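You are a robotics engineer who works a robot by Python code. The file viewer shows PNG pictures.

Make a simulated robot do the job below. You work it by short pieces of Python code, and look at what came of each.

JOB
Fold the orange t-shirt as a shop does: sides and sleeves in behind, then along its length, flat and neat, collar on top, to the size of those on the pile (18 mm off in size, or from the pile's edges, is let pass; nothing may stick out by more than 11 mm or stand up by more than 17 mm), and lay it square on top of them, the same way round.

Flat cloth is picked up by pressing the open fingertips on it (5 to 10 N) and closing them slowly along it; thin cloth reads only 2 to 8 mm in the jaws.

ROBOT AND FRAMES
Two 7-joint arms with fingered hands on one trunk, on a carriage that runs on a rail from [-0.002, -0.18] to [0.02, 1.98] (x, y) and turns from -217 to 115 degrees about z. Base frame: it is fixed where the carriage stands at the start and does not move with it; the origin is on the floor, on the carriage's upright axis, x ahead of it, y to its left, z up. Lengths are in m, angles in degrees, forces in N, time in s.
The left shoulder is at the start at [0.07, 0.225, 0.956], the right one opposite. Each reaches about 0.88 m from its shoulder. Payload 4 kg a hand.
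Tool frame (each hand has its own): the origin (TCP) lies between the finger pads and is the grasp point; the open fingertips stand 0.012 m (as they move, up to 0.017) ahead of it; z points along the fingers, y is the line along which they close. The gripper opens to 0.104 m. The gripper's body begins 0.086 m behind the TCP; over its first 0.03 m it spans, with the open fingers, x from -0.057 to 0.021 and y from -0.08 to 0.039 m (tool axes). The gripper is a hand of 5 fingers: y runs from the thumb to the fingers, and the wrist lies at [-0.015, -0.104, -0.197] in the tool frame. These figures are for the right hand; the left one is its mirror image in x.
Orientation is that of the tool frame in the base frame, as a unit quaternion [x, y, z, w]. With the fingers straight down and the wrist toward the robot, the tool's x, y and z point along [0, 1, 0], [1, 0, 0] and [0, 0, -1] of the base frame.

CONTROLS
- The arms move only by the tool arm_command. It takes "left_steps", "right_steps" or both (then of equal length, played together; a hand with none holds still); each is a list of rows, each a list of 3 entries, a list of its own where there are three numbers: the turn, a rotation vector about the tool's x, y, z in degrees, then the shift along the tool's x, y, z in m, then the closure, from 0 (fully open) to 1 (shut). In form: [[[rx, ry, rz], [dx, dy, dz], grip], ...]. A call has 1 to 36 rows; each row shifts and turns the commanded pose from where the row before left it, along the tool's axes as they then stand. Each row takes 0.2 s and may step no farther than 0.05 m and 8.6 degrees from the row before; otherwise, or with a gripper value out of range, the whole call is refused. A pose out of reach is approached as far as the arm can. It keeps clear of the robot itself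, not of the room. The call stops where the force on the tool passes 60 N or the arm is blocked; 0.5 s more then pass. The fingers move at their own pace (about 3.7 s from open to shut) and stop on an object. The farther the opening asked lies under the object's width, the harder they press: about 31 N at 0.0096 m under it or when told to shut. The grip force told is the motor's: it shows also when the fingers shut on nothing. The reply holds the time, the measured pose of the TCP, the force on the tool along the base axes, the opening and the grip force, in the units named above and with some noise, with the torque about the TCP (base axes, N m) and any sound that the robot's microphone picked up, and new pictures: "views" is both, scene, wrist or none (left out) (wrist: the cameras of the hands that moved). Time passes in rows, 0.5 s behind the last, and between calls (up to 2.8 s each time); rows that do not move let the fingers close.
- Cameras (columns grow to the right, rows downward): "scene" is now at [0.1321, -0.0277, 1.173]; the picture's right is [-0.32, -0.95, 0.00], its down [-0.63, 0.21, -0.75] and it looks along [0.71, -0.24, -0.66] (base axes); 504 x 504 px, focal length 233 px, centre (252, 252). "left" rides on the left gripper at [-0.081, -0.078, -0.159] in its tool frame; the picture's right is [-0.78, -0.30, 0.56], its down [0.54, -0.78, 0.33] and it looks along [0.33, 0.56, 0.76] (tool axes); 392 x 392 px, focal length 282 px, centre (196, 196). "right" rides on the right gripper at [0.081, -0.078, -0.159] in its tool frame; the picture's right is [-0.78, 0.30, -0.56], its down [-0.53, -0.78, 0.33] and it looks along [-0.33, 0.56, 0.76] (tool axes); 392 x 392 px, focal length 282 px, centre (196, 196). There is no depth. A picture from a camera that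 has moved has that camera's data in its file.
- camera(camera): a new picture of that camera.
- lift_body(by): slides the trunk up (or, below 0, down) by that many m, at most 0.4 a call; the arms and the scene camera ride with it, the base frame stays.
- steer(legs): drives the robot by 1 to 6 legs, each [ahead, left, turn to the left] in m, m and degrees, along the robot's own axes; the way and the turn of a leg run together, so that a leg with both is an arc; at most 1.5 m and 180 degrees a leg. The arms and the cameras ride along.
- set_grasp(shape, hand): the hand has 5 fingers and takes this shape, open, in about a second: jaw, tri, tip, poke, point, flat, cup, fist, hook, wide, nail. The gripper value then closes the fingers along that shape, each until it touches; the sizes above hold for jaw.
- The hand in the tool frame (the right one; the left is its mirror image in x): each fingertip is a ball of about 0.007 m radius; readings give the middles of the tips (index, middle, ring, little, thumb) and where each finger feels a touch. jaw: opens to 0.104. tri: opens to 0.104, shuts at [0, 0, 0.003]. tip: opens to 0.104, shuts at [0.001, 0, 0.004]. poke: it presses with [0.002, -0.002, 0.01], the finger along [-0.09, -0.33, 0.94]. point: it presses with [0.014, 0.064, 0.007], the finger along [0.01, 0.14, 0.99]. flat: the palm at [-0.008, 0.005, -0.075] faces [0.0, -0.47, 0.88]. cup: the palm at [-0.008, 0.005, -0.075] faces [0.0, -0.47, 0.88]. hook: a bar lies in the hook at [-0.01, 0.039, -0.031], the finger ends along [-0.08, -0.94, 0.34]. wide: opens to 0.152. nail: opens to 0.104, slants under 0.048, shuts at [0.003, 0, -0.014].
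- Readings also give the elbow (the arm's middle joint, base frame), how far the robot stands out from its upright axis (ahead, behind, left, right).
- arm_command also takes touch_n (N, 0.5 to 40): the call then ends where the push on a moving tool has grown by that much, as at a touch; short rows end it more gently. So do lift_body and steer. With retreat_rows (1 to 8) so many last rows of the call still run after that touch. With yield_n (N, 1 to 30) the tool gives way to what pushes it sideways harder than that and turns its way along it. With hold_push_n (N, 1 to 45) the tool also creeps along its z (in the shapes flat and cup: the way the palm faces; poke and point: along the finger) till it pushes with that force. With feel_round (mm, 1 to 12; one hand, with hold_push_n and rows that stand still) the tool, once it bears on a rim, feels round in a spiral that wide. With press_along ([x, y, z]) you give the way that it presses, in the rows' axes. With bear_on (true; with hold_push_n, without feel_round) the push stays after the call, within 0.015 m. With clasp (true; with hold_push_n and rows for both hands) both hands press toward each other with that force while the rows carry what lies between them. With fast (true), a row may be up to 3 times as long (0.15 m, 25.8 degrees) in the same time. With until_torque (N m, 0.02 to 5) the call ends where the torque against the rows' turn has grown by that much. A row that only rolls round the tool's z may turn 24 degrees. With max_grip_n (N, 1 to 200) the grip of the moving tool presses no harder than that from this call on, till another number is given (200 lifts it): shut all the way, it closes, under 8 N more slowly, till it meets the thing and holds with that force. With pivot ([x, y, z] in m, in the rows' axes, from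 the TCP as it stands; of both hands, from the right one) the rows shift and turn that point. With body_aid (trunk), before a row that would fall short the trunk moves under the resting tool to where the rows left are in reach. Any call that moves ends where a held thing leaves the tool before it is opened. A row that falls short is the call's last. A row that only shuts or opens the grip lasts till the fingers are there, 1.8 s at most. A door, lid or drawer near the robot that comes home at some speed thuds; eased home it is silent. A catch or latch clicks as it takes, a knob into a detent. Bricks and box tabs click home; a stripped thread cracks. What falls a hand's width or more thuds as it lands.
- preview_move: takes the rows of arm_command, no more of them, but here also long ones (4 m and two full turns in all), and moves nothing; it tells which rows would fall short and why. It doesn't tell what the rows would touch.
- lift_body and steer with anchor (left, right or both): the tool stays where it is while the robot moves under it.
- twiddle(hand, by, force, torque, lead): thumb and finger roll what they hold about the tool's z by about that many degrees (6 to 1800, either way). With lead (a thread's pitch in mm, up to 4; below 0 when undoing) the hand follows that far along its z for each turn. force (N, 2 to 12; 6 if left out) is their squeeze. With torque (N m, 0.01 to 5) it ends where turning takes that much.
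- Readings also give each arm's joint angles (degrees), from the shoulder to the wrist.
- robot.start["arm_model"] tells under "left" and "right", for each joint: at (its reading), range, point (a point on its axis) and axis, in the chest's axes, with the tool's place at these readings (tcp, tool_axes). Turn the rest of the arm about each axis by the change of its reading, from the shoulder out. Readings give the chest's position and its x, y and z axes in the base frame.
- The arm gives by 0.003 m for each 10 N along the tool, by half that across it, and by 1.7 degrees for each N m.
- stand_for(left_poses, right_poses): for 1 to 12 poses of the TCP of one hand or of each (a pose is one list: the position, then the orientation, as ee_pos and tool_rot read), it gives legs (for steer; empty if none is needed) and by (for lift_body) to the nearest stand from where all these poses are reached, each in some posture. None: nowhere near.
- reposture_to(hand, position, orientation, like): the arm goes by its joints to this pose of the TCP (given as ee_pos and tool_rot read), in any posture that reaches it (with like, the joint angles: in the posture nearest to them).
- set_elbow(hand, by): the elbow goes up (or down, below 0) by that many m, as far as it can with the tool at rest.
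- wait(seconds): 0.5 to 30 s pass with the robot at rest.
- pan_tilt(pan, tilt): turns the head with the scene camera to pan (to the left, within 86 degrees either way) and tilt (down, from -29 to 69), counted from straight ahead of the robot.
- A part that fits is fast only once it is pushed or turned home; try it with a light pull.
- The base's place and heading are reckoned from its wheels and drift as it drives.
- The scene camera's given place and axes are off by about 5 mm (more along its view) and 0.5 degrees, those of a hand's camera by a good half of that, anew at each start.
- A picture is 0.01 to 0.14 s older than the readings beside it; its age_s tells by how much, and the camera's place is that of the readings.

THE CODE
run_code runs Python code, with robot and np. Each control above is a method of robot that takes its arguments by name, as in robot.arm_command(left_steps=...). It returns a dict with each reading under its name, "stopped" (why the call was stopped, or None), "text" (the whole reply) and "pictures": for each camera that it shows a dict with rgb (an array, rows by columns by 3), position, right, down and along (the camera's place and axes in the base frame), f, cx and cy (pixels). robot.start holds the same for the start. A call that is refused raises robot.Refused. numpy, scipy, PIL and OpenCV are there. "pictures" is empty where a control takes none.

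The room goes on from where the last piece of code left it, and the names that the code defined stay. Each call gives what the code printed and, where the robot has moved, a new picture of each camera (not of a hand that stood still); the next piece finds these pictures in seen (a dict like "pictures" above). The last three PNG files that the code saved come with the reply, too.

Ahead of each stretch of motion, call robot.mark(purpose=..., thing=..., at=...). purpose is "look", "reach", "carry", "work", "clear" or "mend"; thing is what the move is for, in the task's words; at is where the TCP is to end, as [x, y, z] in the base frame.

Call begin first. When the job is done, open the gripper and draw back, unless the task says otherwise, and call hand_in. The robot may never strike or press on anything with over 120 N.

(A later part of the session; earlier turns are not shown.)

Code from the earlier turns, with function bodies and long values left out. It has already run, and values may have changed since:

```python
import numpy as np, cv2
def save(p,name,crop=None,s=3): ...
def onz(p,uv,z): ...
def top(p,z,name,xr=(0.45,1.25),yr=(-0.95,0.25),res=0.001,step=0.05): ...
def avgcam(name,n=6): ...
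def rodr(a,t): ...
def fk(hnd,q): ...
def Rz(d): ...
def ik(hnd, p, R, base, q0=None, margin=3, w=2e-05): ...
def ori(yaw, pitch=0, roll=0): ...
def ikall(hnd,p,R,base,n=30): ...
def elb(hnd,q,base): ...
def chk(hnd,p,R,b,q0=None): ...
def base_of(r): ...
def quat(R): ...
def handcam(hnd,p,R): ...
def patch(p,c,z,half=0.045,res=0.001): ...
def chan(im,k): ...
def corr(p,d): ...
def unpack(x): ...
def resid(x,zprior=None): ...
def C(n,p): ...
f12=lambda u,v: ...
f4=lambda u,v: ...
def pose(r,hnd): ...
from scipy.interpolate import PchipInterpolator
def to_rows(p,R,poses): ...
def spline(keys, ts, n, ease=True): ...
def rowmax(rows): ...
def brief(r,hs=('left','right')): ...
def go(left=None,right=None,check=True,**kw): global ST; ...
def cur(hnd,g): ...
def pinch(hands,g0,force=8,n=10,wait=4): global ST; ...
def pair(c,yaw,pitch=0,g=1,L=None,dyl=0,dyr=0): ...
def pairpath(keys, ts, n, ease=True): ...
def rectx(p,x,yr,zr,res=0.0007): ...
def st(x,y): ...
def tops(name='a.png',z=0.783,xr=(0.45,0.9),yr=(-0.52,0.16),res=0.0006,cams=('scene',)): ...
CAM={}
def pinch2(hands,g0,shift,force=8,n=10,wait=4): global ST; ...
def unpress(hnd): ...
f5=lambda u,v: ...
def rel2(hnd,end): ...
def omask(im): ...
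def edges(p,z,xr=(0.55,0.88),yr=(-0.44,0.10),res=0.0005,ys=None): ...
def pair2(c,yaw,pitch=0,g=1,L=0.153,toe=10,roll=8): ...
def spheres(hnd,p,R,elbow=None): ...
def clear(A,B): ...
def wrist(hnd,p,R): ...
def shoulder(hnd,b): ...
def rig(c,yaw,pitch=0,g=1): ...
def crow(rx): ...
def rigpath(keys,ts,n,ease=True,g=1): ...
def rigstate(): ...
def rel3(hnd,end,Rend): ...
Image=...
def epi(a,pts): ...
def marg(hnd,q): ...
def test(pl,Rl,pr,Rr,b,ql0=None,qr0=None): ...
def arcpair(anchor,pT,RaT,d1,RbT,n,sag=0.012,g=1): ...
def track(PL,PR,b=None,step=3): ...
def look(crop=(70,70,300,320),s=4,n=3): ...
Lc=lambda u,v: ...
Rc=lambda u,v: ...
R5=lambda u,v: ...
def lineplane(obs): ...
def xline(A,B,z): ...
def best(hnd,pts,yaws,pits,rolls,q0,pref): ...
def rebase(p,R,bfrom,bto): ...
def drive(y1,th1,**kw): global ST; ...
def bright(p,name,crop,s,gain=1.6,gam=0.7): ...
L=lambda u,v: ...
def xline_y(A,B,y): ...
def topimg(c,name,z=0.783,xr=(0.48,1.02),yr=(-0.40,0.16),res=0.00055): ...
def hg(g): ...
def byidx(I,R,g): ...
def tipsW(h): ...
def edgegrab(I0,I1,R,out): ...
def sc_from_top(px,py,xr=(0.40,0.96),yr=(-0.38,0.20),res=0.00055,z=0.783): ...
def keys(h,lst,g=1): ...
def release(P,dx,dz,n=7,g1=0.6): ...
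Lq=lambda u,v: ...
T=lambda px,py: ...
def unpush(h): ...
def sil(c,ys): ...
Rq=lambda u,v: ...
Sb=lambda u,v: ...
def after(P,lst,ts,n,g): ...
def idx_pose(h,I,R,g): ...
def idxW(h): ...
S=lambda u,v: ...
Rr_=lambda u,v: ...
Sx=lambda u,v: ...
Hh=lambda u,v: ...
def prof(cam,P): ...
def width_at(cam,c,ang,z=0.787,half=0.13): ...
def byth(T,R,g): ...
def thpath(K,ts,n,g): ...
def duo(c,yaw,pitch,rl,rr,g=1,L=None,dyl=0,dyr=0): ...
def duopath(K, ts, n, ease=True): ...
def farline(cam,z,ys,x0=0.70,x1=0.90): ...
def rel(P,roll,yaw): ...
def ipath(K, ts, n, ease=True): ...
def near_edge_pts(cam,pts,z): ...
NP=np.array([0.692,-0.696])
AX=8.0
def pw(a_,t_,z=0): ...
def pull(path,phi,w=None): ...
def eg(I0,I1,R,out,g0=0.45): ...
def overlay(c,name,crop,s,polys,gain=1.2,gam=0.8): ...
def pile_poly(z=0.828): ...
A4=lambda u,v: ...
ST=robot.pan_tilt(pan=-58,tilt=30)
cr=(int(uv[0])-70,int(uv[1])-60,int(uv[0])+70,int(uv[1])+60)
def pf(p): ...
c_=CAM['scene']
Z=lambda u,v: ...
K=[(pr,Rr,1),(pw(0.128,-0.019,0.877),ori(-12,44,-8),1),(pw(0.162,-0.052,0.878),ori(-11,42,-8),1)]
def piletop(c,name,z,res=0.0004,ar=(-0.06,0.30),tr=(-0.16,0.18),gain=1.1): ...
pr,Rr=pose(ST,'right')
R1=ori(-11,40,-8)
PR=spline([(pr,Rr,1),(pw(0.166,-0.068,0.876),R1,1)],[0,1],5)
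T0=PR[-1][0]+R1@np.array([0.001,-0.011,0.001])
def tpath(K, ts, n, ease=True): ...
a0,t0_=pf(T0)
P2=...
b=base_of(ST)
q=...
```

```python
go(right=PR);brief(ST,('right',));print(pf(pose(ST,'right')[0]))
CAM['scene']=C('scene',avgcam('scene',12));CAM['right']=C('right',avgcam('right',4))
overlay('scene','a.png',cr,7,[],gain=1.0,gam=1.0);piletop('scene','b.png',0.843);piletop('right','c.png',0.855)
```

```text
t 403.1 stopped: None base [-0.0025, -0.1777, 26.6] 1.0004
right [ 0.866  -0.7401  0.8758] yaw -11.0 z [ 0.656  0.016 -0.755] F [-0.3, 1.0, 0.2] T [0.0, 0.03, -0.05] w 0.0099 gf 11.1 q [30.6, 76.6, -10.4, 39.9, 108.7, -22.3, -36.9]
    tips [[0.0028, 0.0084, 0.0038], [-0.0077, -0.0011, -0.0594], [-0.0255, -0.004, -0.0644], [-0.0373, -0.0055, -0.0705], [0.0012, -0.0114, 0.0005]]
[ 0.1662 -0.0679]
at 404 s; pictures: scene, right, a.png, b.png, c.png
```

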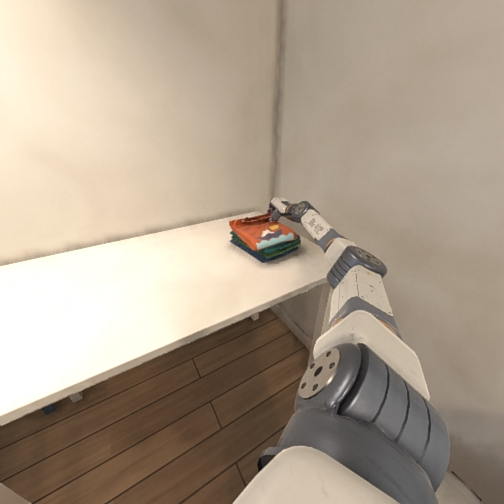

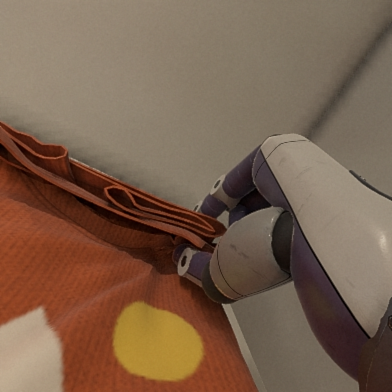

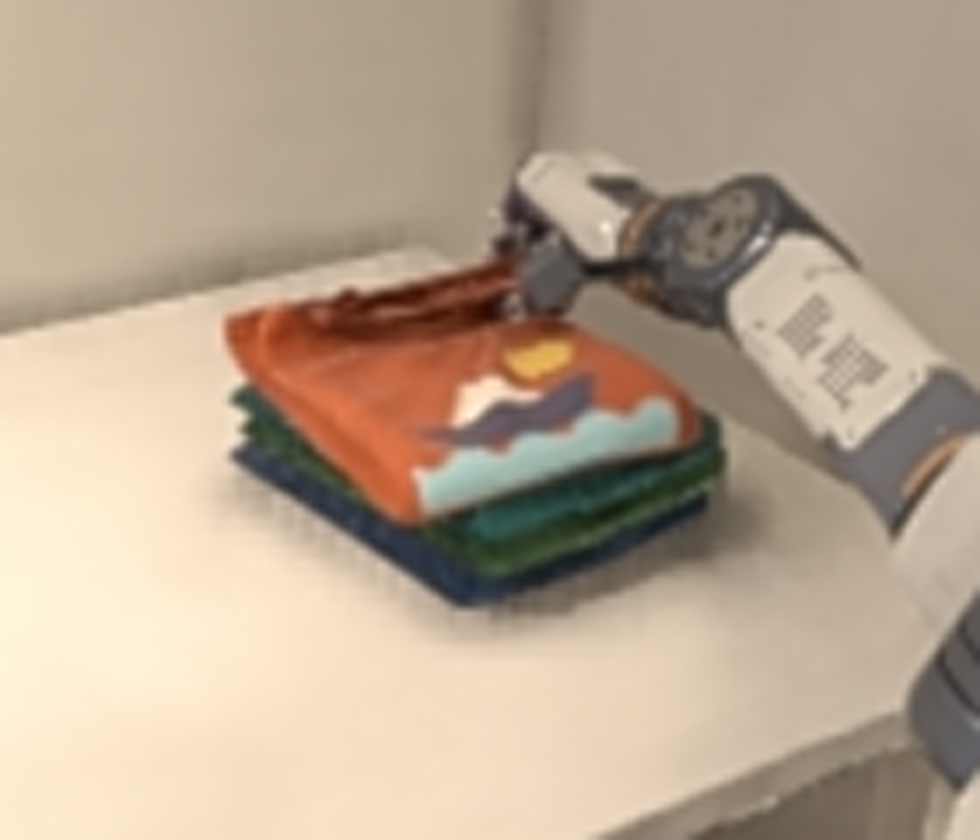

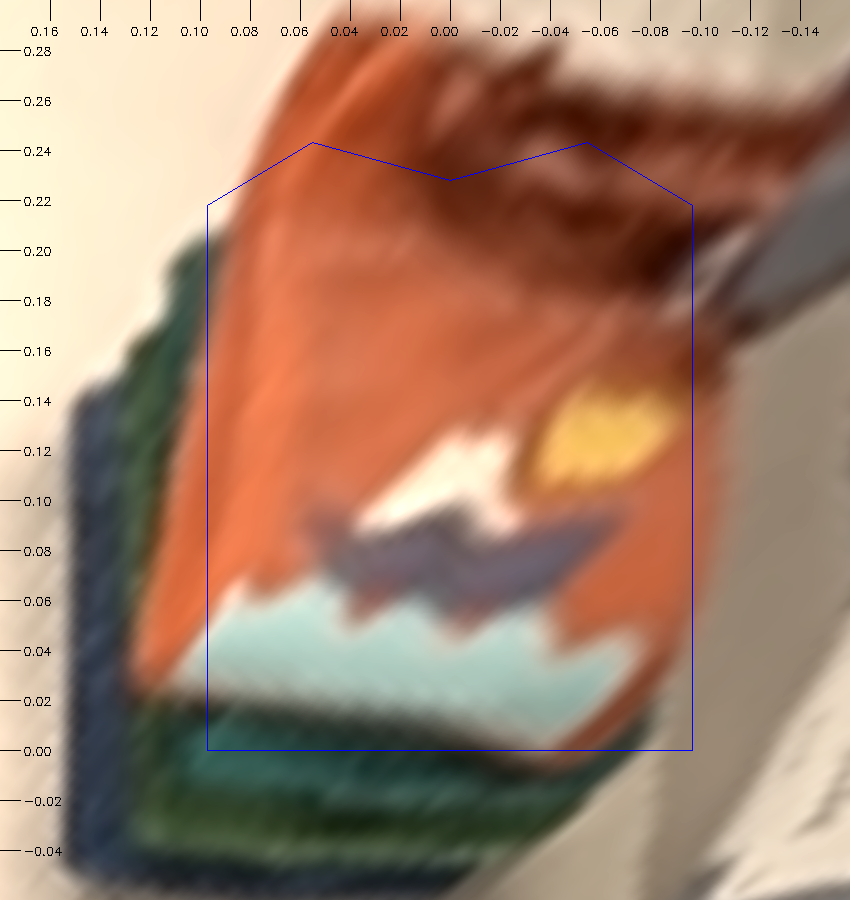

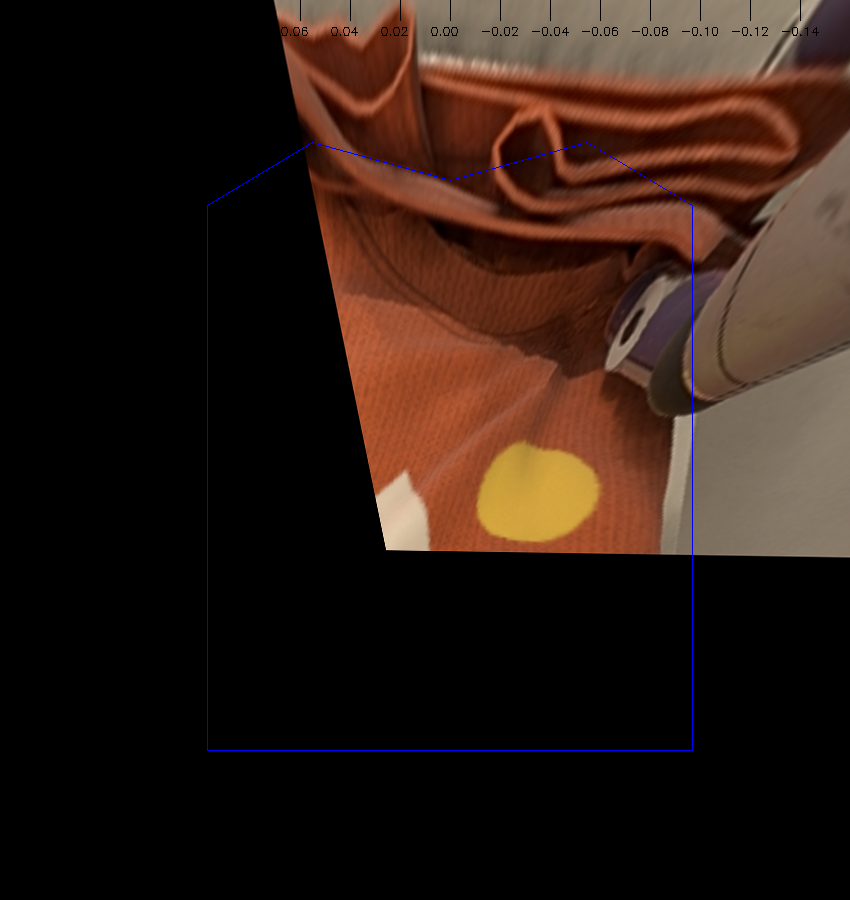

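```python
pr,Rr=pose(ST,'right')
P2=tpath([[a0,t0_,T0[2],-11,40,-8,0.945],[a0+0.002,t0_,T0[2],-12,41,-8,0.72],[0.171,-0.063,0.867,-15,43,-7,0.56],[0.194,-0.057,0.865,-20,46,-5,0.54],[0.213,-0.050,0.863,-24,48,-3,0.58]],[0,0.27,0.5,0.78,1],17)
b=base_of(ST);q=ST['right_joint angles']
for p,R,g in P2[1::3]+P2[-1:]:
    q,e=ik('right',p,R,b,q);S_=spheres('right',p,R);print(pf(p),p[2].round(3),round(g,2),q.round(),round(e,4),(S_[24:,2]-S_[24:,3]).round(3)[3:])
print(robot.preview_move(right_steps=to_rows(pr,Rr,P2))['text'])
```

```text
[ 0.1677 -0.0678] 0.88 0.88 [ 32.  77. -11.  40. 108. -23. -36.] 0.0 [0.871 0.888 0.905 0.94  0.934 0.929 0.924 0.936 0.93  0.925 0.92  0.91
 0.915 0.921 0.902 0.94  0.943 0.946 0.949 0.931]
[ 0.1744 -0.0698] 0.885 0.73 [ 37.  76. -13.  38. 105. -23. -36.] 0.0 [0.875 0.892 0.909 0.944 0.938 0.933 0.927 0.94  0.935 0.929 0.923 0.913
 0.918 0.923 0.905 0.943 0.946 0.948 0.951 0.934]
[ 0.1878 -0.0715] 0.89 0.57 [ 43.  74. -18.  36.  98. -19. -31.] 0.0 [0.878 0.895 0.911 0.948 0.942 0.935 0.929 0.944 0.938 0.932 0.926 0.914
 0.919 0.923 0.904 0.943 0.945 0.948 0.95  0.933]
[ 0.2036 -0.069 ] 0.891 0.54 [ 46.  72. -21.  37.  77. -14. -12.] 0.0 [0.876 0.891 0.907 0.946 0.939 0.932 0.925 0.944 0.936 0.929 0.922 0.91
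 0.913 0.917 0.897 0.936 0.938 0.94  0.942 0.925]
[ 0.2187 -0.0643] 0.89 0.55 [ 47.  65.  -8.  37.  44. -14.   6.] 0.0 [0.872 0.887 0.903 0.943 0.936 0.928 0.92  0.941 0.934 0.926 0.918 0.905
 0.907 0.91  0.889 0.929 0.93  0.932 0.933 0.916]
[ 0.2282 -0.0597] 0.887 0.58 [ 48.  60.   1.  36.  24. -15.  13.] 0.0 [0.868 0.883 0.898 0.94  0.932 0.924 0.916 0.939 0.931 0.922 0.914 0.9
 0.902 0.904 0.883 0.923 0.924 0.925 0.926 0.91 ]
[ 0.2282 -0.0597] 0.887 0.58 [ 48.  60.   1.  36.  24. -15.  13.] 0.0 [0.868 0.883 0.898 0.94  0.932 0.924 0.916 0.939 0.931 0.922 0.914 0.9
 0.902 0.904 0.883 0.923 0.924 0.925 0.926 0.91 ]
every row is in reach
right fingertips at the last pose, as now bent (base frame): [[0.935, -0.725, 0.891], [0.881, -0.717, 0.925], [0.869, -0.729, 0.927], [0.859, -0.738, 0.93], [0.921, -0.72, 0.879]]
at 405 s; pictures: scene
```

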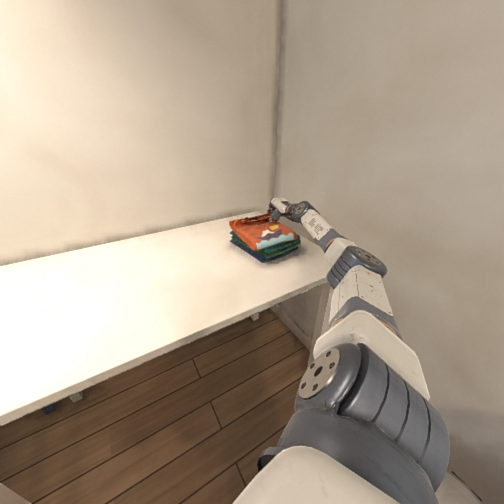

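```python
P2=tpath([[a0,t0_,T0[2],-11,40,-8,0.945],[a0+0.002,t0_,T0[2],-12,41,-8,0.72],[0.171,-0.063,0.868,-15,43,-7,0.56],[0.195,-0.058,0.867,-20,46,-5,0.54],[0.218,-0.053,0.864,-24,47,-3,0.58]],[0,0.27,0.5,0.78,1],18)
robot.mark(purpose='work',thing='folded orange t-shirt (let go and smooth the shoulders flat)',at=P2[-1][0].round(3).tolist())
go(right=P2);brief(ST,('right',));print(pf(tipsW('right')[1]),tipsW('right'))
CAM['scene']=C('scene',avgcam('scene',12));CAM['right']=C('right',avgcam('right',4))
overlay('scene','a.png',cr,7,[],gain=1.0,gam=1.0);piletop('scene','b.png',0.843);save(CAM['right'],'c.png',s=2.3)
```

```text
t 408.7 stopped: None base [-0.0025, -0.1777, 26.6] 1.001
right [ 0.9326 -0.7258  0.8883] yaw -23.8 z [ 0.692 -0.247 -0.678] F [0.4, 0.4, -0.1] T [0.0, 0.0, -0.05] w 0.0444 gf 0.0 q [56.3, 62.8, -19.2, 30.4, 28.5, -12.1, 21.6]
    tips [[-0.0005, 0.0288, 0.0044], [-0.0079, -0.004, -0.0468], [-0.0251, -0.0067, -0.055], [-0.0359, -0.0081, -0.0614], [-0.0002, -0.0298, 0.0033]]
[ 0.219  -0.0536] (array([ 0.9534, -0.7352,  0.9064]), array([ 0.9163, -0.7186,  0.8642]))
at 410 s; pictures: scene, right, a.png, b.png, c.png
```

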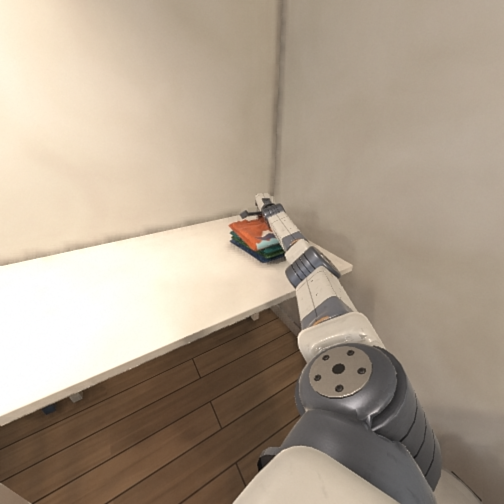

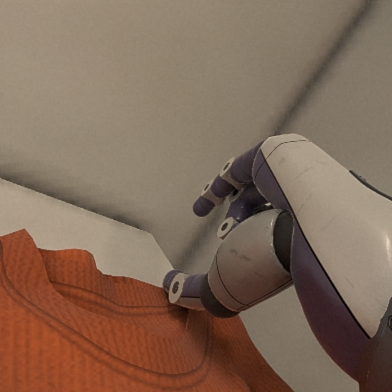

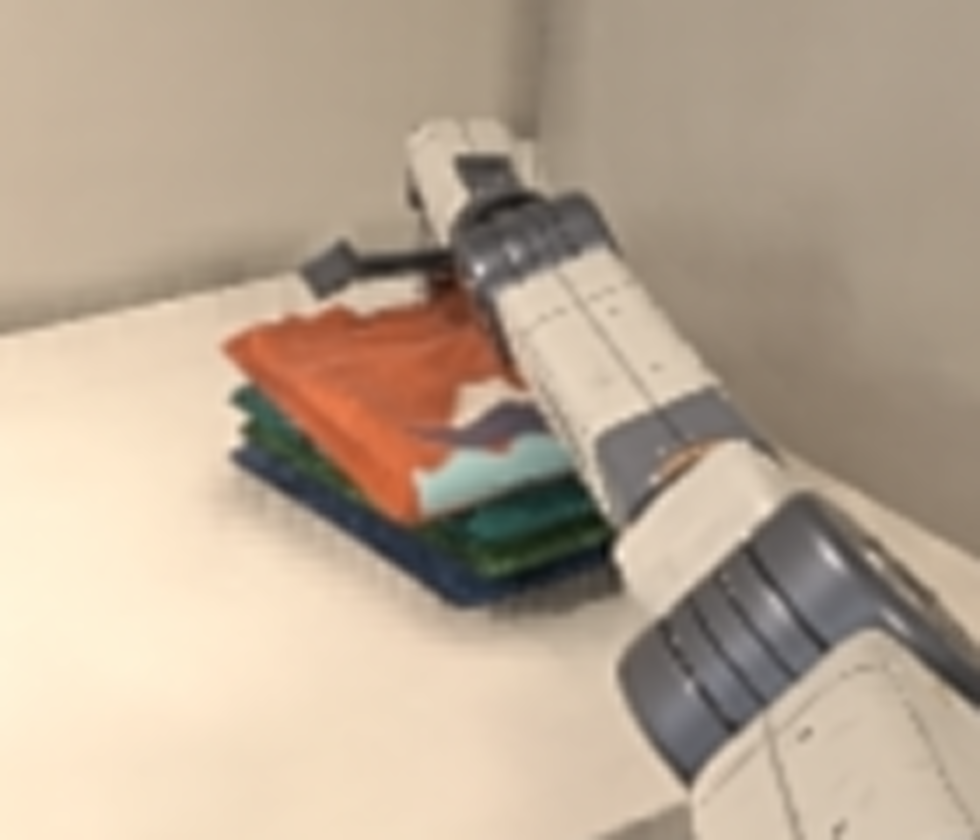

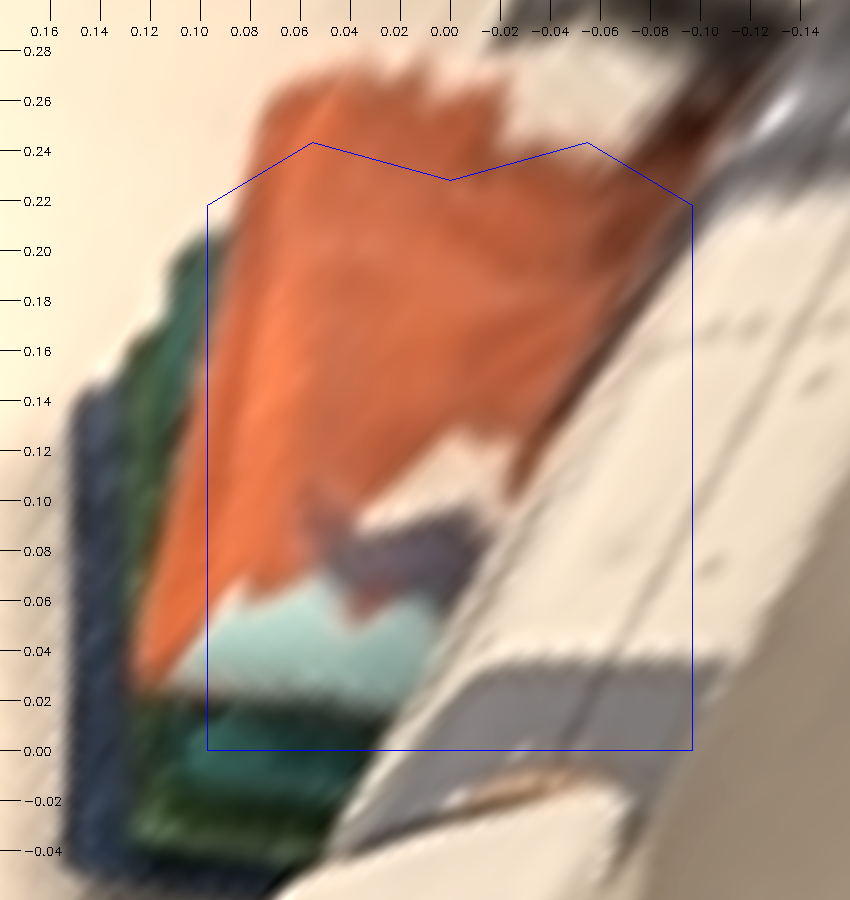

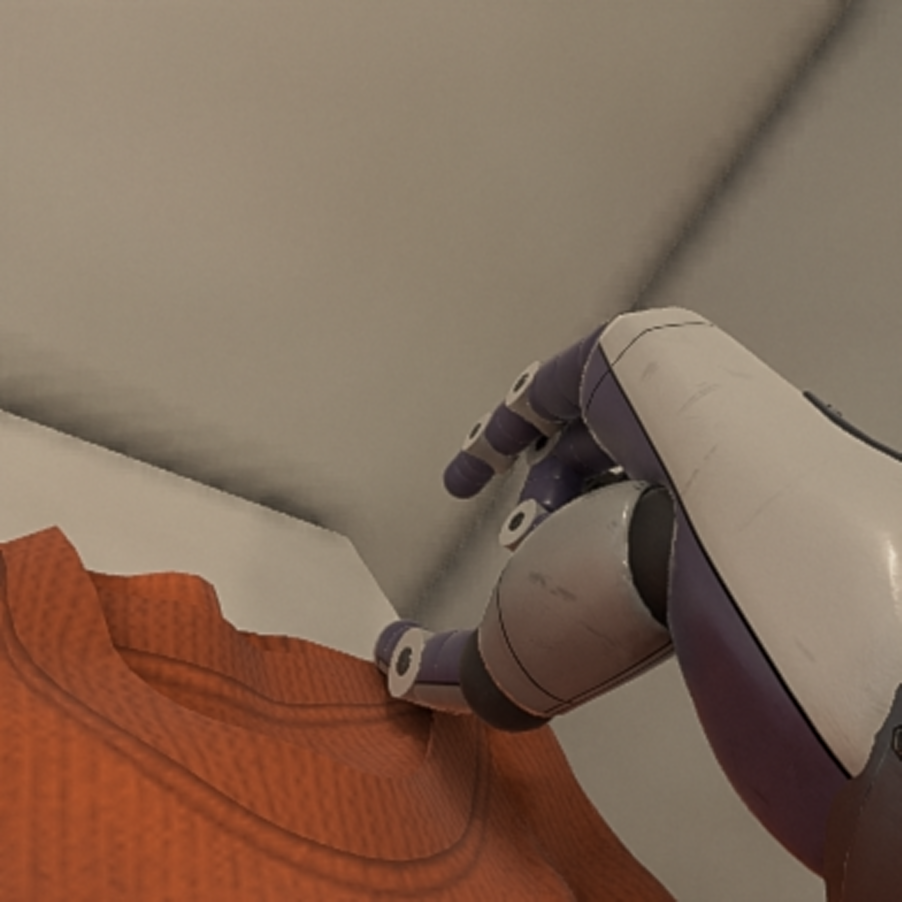

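```python
pr,Rr=pose(ST,'right')
K=[(pr,Rr,0.58),(pw(0.215,-0.05,0.915),ori(-24,43,-3),0.52),(pw(0.11,0.02,0.95),ori(-32,18,-2),0.35),(pw(0.0,0.07,0.945),ori(-42,-8,0),0.15)]
PR=spline(K,[0,0.18,0.6,1],18);print(rowmax(to_rows(pr,Rr,PR)))
b=base_of(ST);q=ST['right_joint angles']
for p,R,g in PR[2::3]:
    q,e=ik('right',p,R,b,q);print(q.round(),round(e,4),elb('right',q,b).round(3))
robot.mark(purpose='reach',thing='folded orange t-shirt (near corner, to square it on the pile)',at=pw(0.025,0.07,0.85).round(3).tolist())
go(right=PR);brief(ST,('right',));print(ST['right_elbow'])
CAM['scene']=C('scene',avgcam('scene',12));CAM['right']=C('right',avgcam('right',6))
overlay('scene','a.png',cr,7,[],gain=1.0,gam=1.0);piletop('right','b.png',0.843);save(CAM['right'],'c.png',s=2.3);print(pf(CAM['right']['position']),CAM['right']['position'])
```

```text
(np.float64(4.6), np.float64(0.0242))
[ 52.  67. -17.  40.  28. -21.  26.] 0.0 [ 0.411 -0.57   0.928]
[ 47.  72. -16.  53.  30. -39.  32.] 0.0 [ 0.391 -0.594  0.941]
[ 44.  80. -16.  68.  37. -61.  39.] 0.0 [ 0.367 -0.619  0.966]
[ 45.  83. -15.  75.  44. -80.  42.] 0.0 [ 0.355 -0.628  0.982]
[ 46.  85. -14.  78.  51. -94.  45.] 0.0 [ 0.349 -0.633  0.991]
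[  44.   88.  -14.   79.   58. -101.   48.] 0.0 [ 0.339 -0.64   1.002]
t 414.1 stopped: None base [-0.0025, -0.1777, 26.6] 1.001
right [ 0.6824 -0.6262  0.9464] yaw -41.9 z [-0.107  0.094 -0.99 ] F [0.3, -0.1, 0.1] T [0.0, 0.04, 0.02] w 0.0888 gf 0.0 q [43.3, 84.5, -9.2, 78.6, 53.4, -104.1, 46.1]
    tips [[0.0, 0.0517, 0.0042], [-0.0079, -0.004, -0.0468], [-0.0251, -0.0067, -0.055], [-0.0359, -0.0081, -0.0614], [-0.0005, -0.0521, 0.0029]]
[0.348, -0.635, 0.989]
[0.0238 0.169 ] [ 0.69206266 -0.52538046  1.11489173]
at 414 s; pictures: scene, right, a.png, b.png, c.png
```

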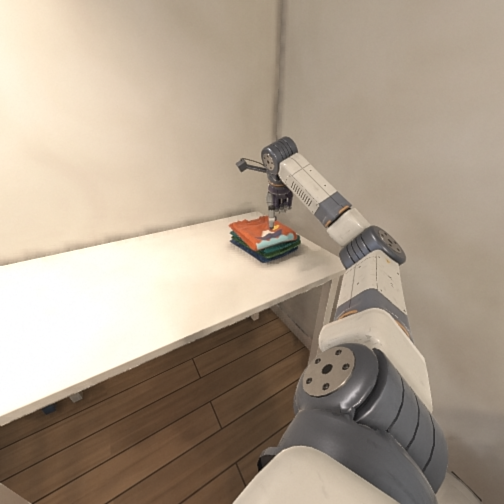

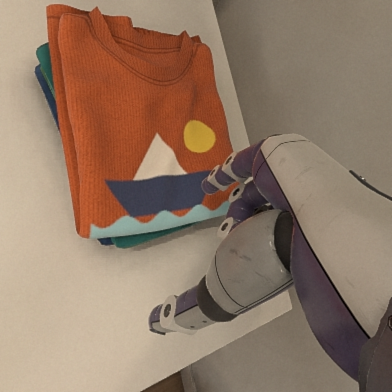

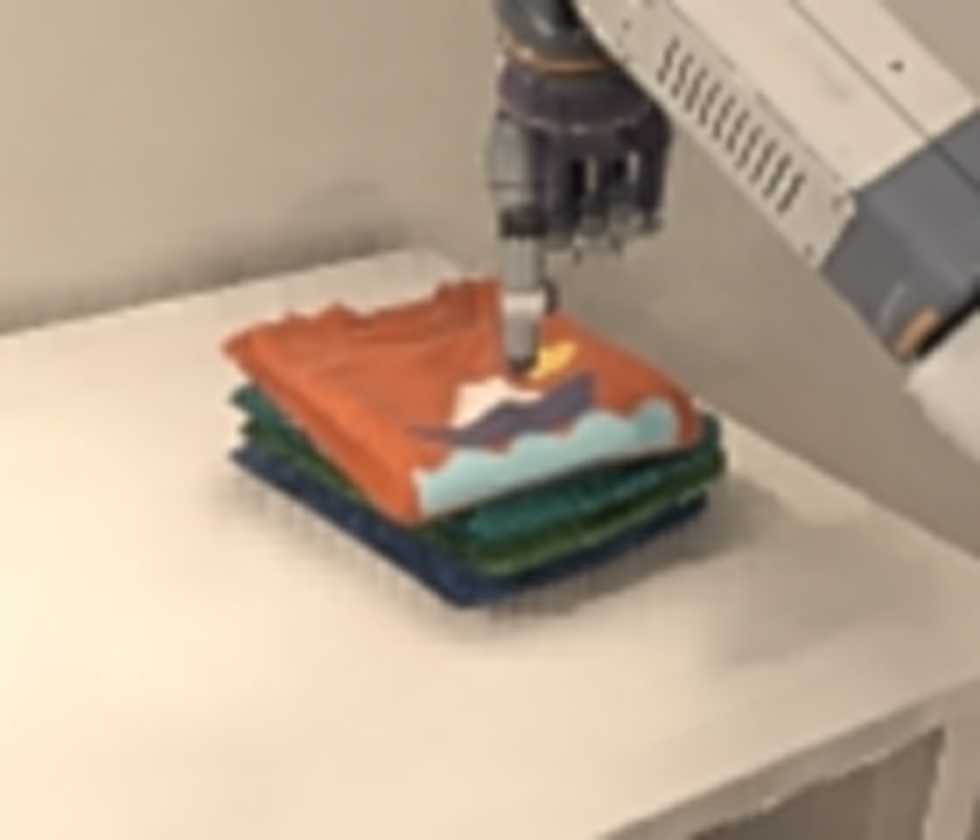

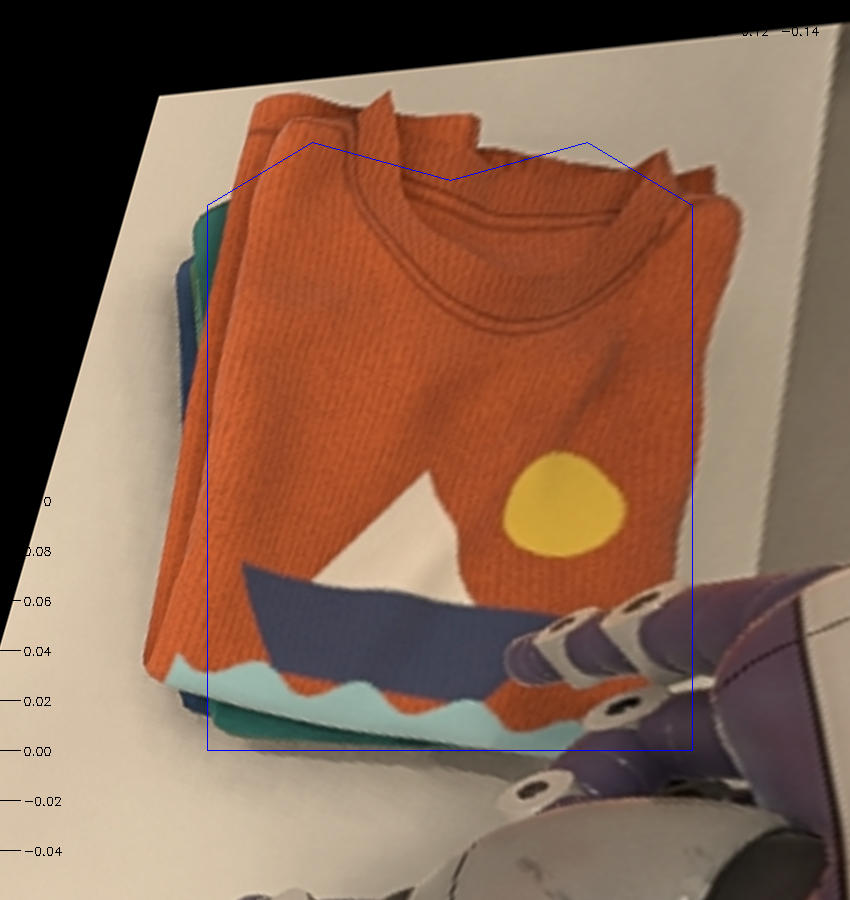

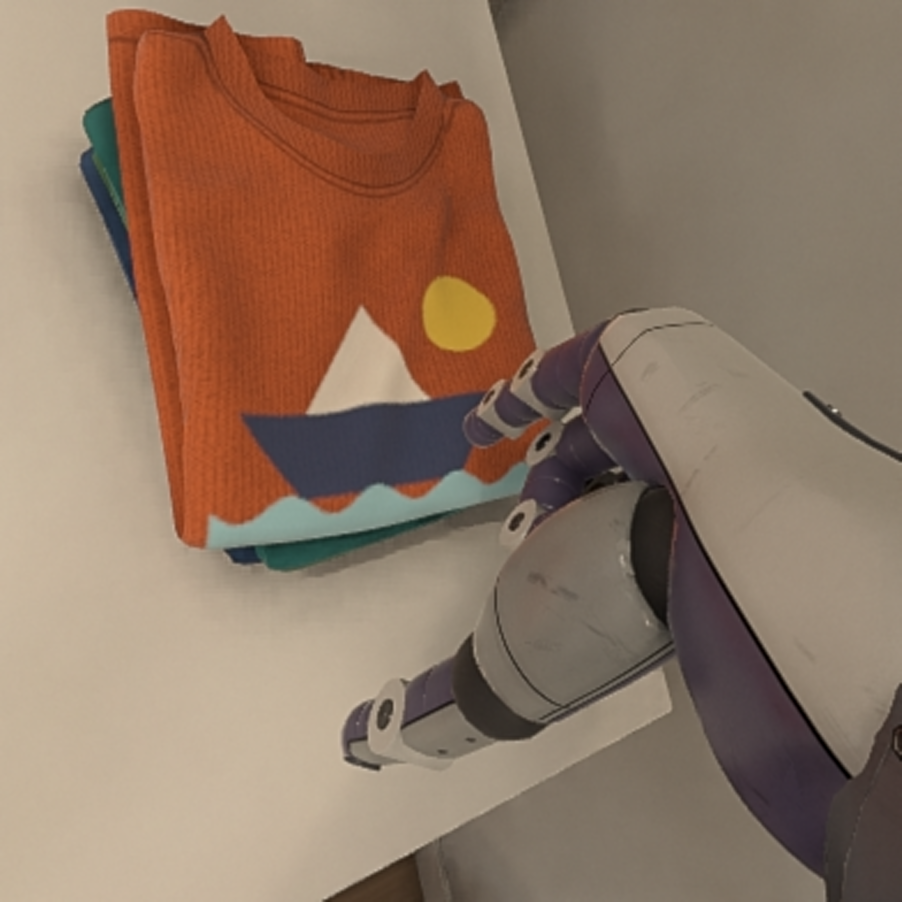

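```python
def span(T,I,z,g,pitch=0,roll=0):
    T=pw(*T,z);I=pw(*I,z);d=I-T;yaw=np.degrees(np.arctan2(d[1],d[0]));R=ori(yaw,pitch,roll)
    return byth(T,R,g)
GS=0.08
T_0=(0.051,0.132);I_0=(0.030,0.022)
pr,Rr=pose(ST,'right')
K=[(pr,Rr,0.15),span((0.045,0.137),(0.030,0.027),0.895,GS,-2),span(T_0,I_0,0.868,GS)]
PR=spline(K,[0,0.72,1],11);print(rowmax(to_rows(pr,Rr,PR)))
b=base_of(ST);q=ST['right_joint angles']
for p,R,g in PR[1::3]+[span((0.027,0.10),(0.027,-0.01),0.845,GS)]:
    q,e=ik('right',p,R,b,q);print(q.round(),round(e,4),elb('right',q,b).round(3))
go(right=PR);brief(ST,('right',));print([pf(x) for x in tipsW('right')],tipsW('right'))
CAM['scene']=C('scene',avgcam('scene',8));CAM['right']=C('right',avgcam('right',4))
overlay('scene','a.png',cr,7,[],gain=1.0,gam=1.0);piletop('right','b.png',0.843);save(CAM['right'],'c.png',s=2.3);print(pf(CAM['right']['position']),CAM['right']['position'])
```

```text
(np.float64(7.6), np.float64(0.0098))
[  49.   80.  -12.   78.   45. -109.   53.] 0.0 [ 0.366 -0.62   0.974]
[  70.   78.  -41.   74.   41. -112.   74.] 0.0 [ 0.387 -0.604  0.985]
[  97.   75.  -82.   67.   49. -112.   97.] 0.0 [ 0.402 -0.59   1.016]
[  94.   75.  -83.   66.   49. -111.  100.] 0.0 [ 0.405 -0.587  1.011]
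[  92.   82.  -84.   72.   50. -101.   92.] 0.0 [ 0.373 -0.616  1.005]
t 416.7 stopped: None base [-0.0025, -0.1777, 26.6] 1.0001
right [ 0.7212 -0.6149  0.8709] yaw -93.2 z [ 0.002 -0.004 -1.   ] F [0.3, 0.1, 0.2] T [-0.01, 0.05, -0.01] w 0.0957 gf 0.1 q [80.7, 72.8, -63.5, 65.5, 41.7, -114.0, 97.4]
    tips [[0.0003, 0.0539, 0.004], [-0.0079, -0.004, -0.0468], [-0.0251, -0.0067, -0.055], [-0.0359, -0.0081, -0.0614], [-0.0005, -0.0561, 0.003]]
[array([0.03  , 0.0233]), array([0.0506, 0.1313])] (array([ 0.7185, -0.6687,  0.8671]), array([ 0.7238, -0.5589,  0.8677]))
[0.1347 0.1442] [ 0.80536756 -0.53449621  1.02933504]
at 417 s; pictures: scene, right, a.png, b.png, c.png
```

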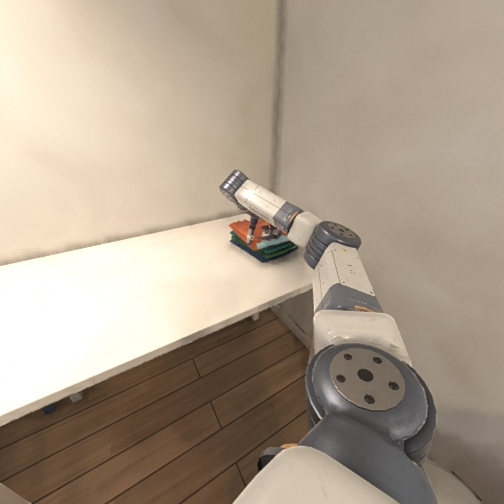

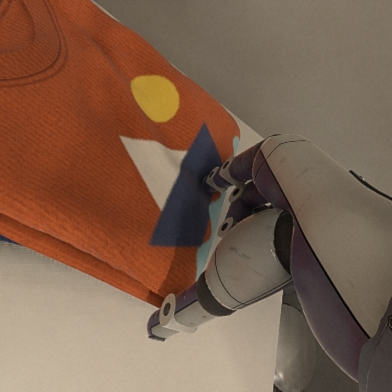

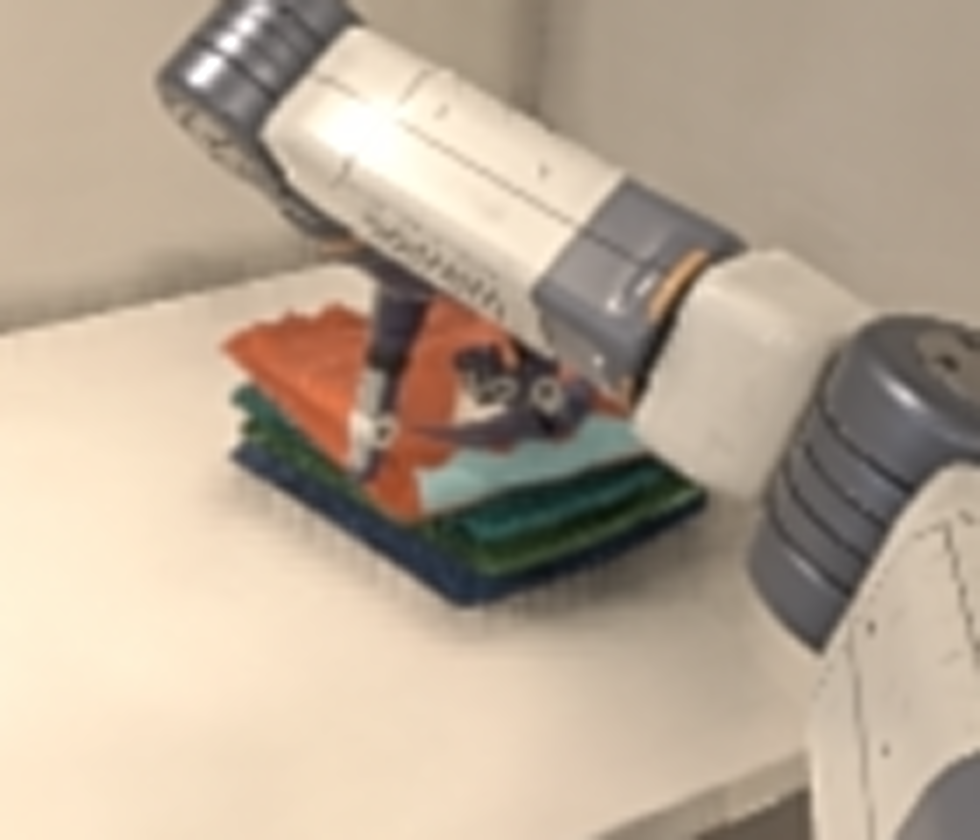

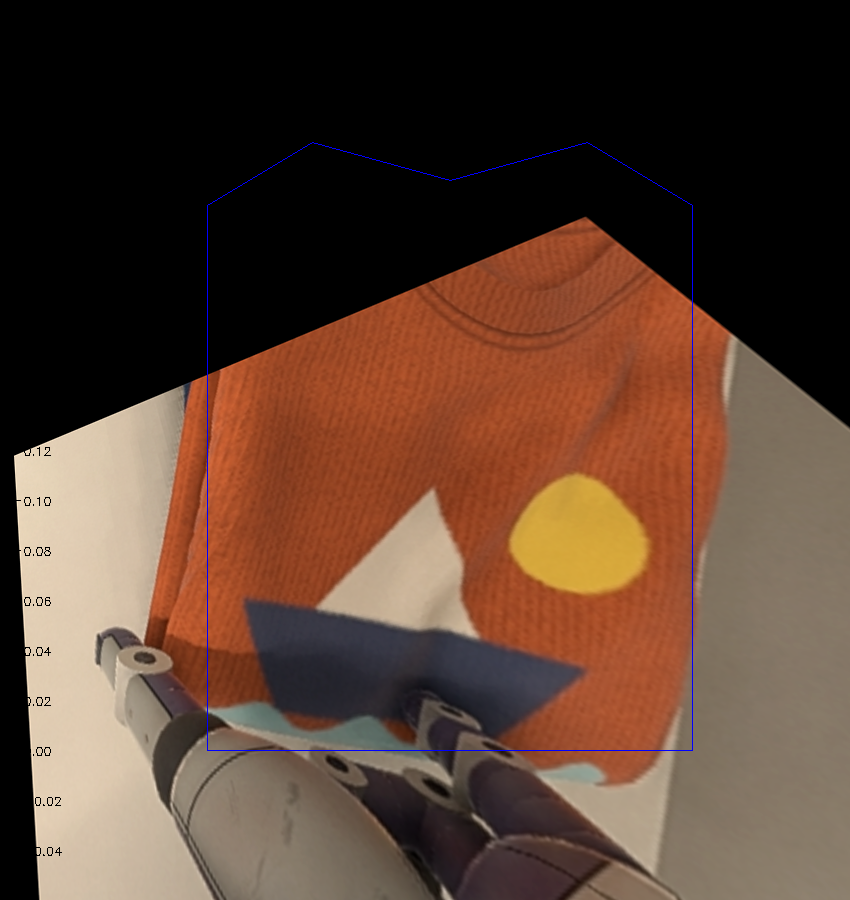

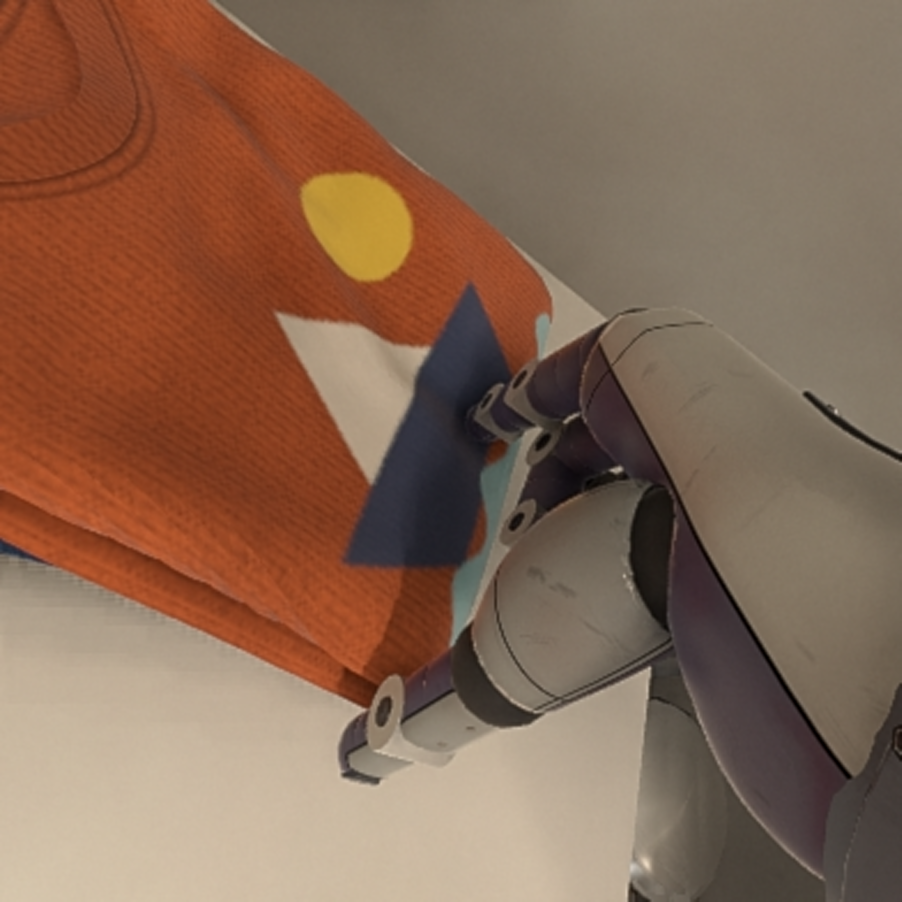

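```python
PR=[span(T_0,I_0,z,GS) for z in (0.862,0.856,0.852,0.848,0.845,0.843,0.841)]
go(right=PR,touch_n=2.0);brief(ST,('right',));print([pf(x) for x in tipsW('right')],tipsW('right'))
CAM['scene']=C('scene',avgcam('scene',8));CAM['right']=C('right',avgcam('right',4))
overlay('scene','a.png',cr,7,[],gain=1.0,gam=1.0);piletop('right','b.png',0.843);save(CAM['right'],'c.png',s=2.3)
```

```text
t 418.3 stopped: stopped in row 5 (right hand): the force on the tool changed by as much as was asked; the commanded pose now lies on the row's line, as far along as the tool got base [-0.0025, -0.1777, 26.6] 1.0001
right [ 0.7207 -0.6149  0.8568] yaw -92.8 z [ 0.002 -0.006 -1.   ] F [0.0, 0.2, 1.1] T [-0.06, 0.03, -0.02] w 0.0957 gf 0.0 q [78.4, 73.4, -63.4, 66.4, 42.7, -112.4, 98.6]
    tips [[-0.0004, 0.0556, 0.0043], [-0.0079, -0.004, -0.0468], [-0.0251, -0.0067, -0.055], [-0.0359, -0.0081, -0.0614], [-0.0005, -0.0561, 0.003]]
[array([0.0289, 0.0218]), array([0.0497, 0.1315])] (array([ 0.7176, -0.6704,  0.8528]), array([ 0.7229, -0.5589,  0.8535]))
at 419 s; pictures: scene, right, a.png, b.png, c.png
```

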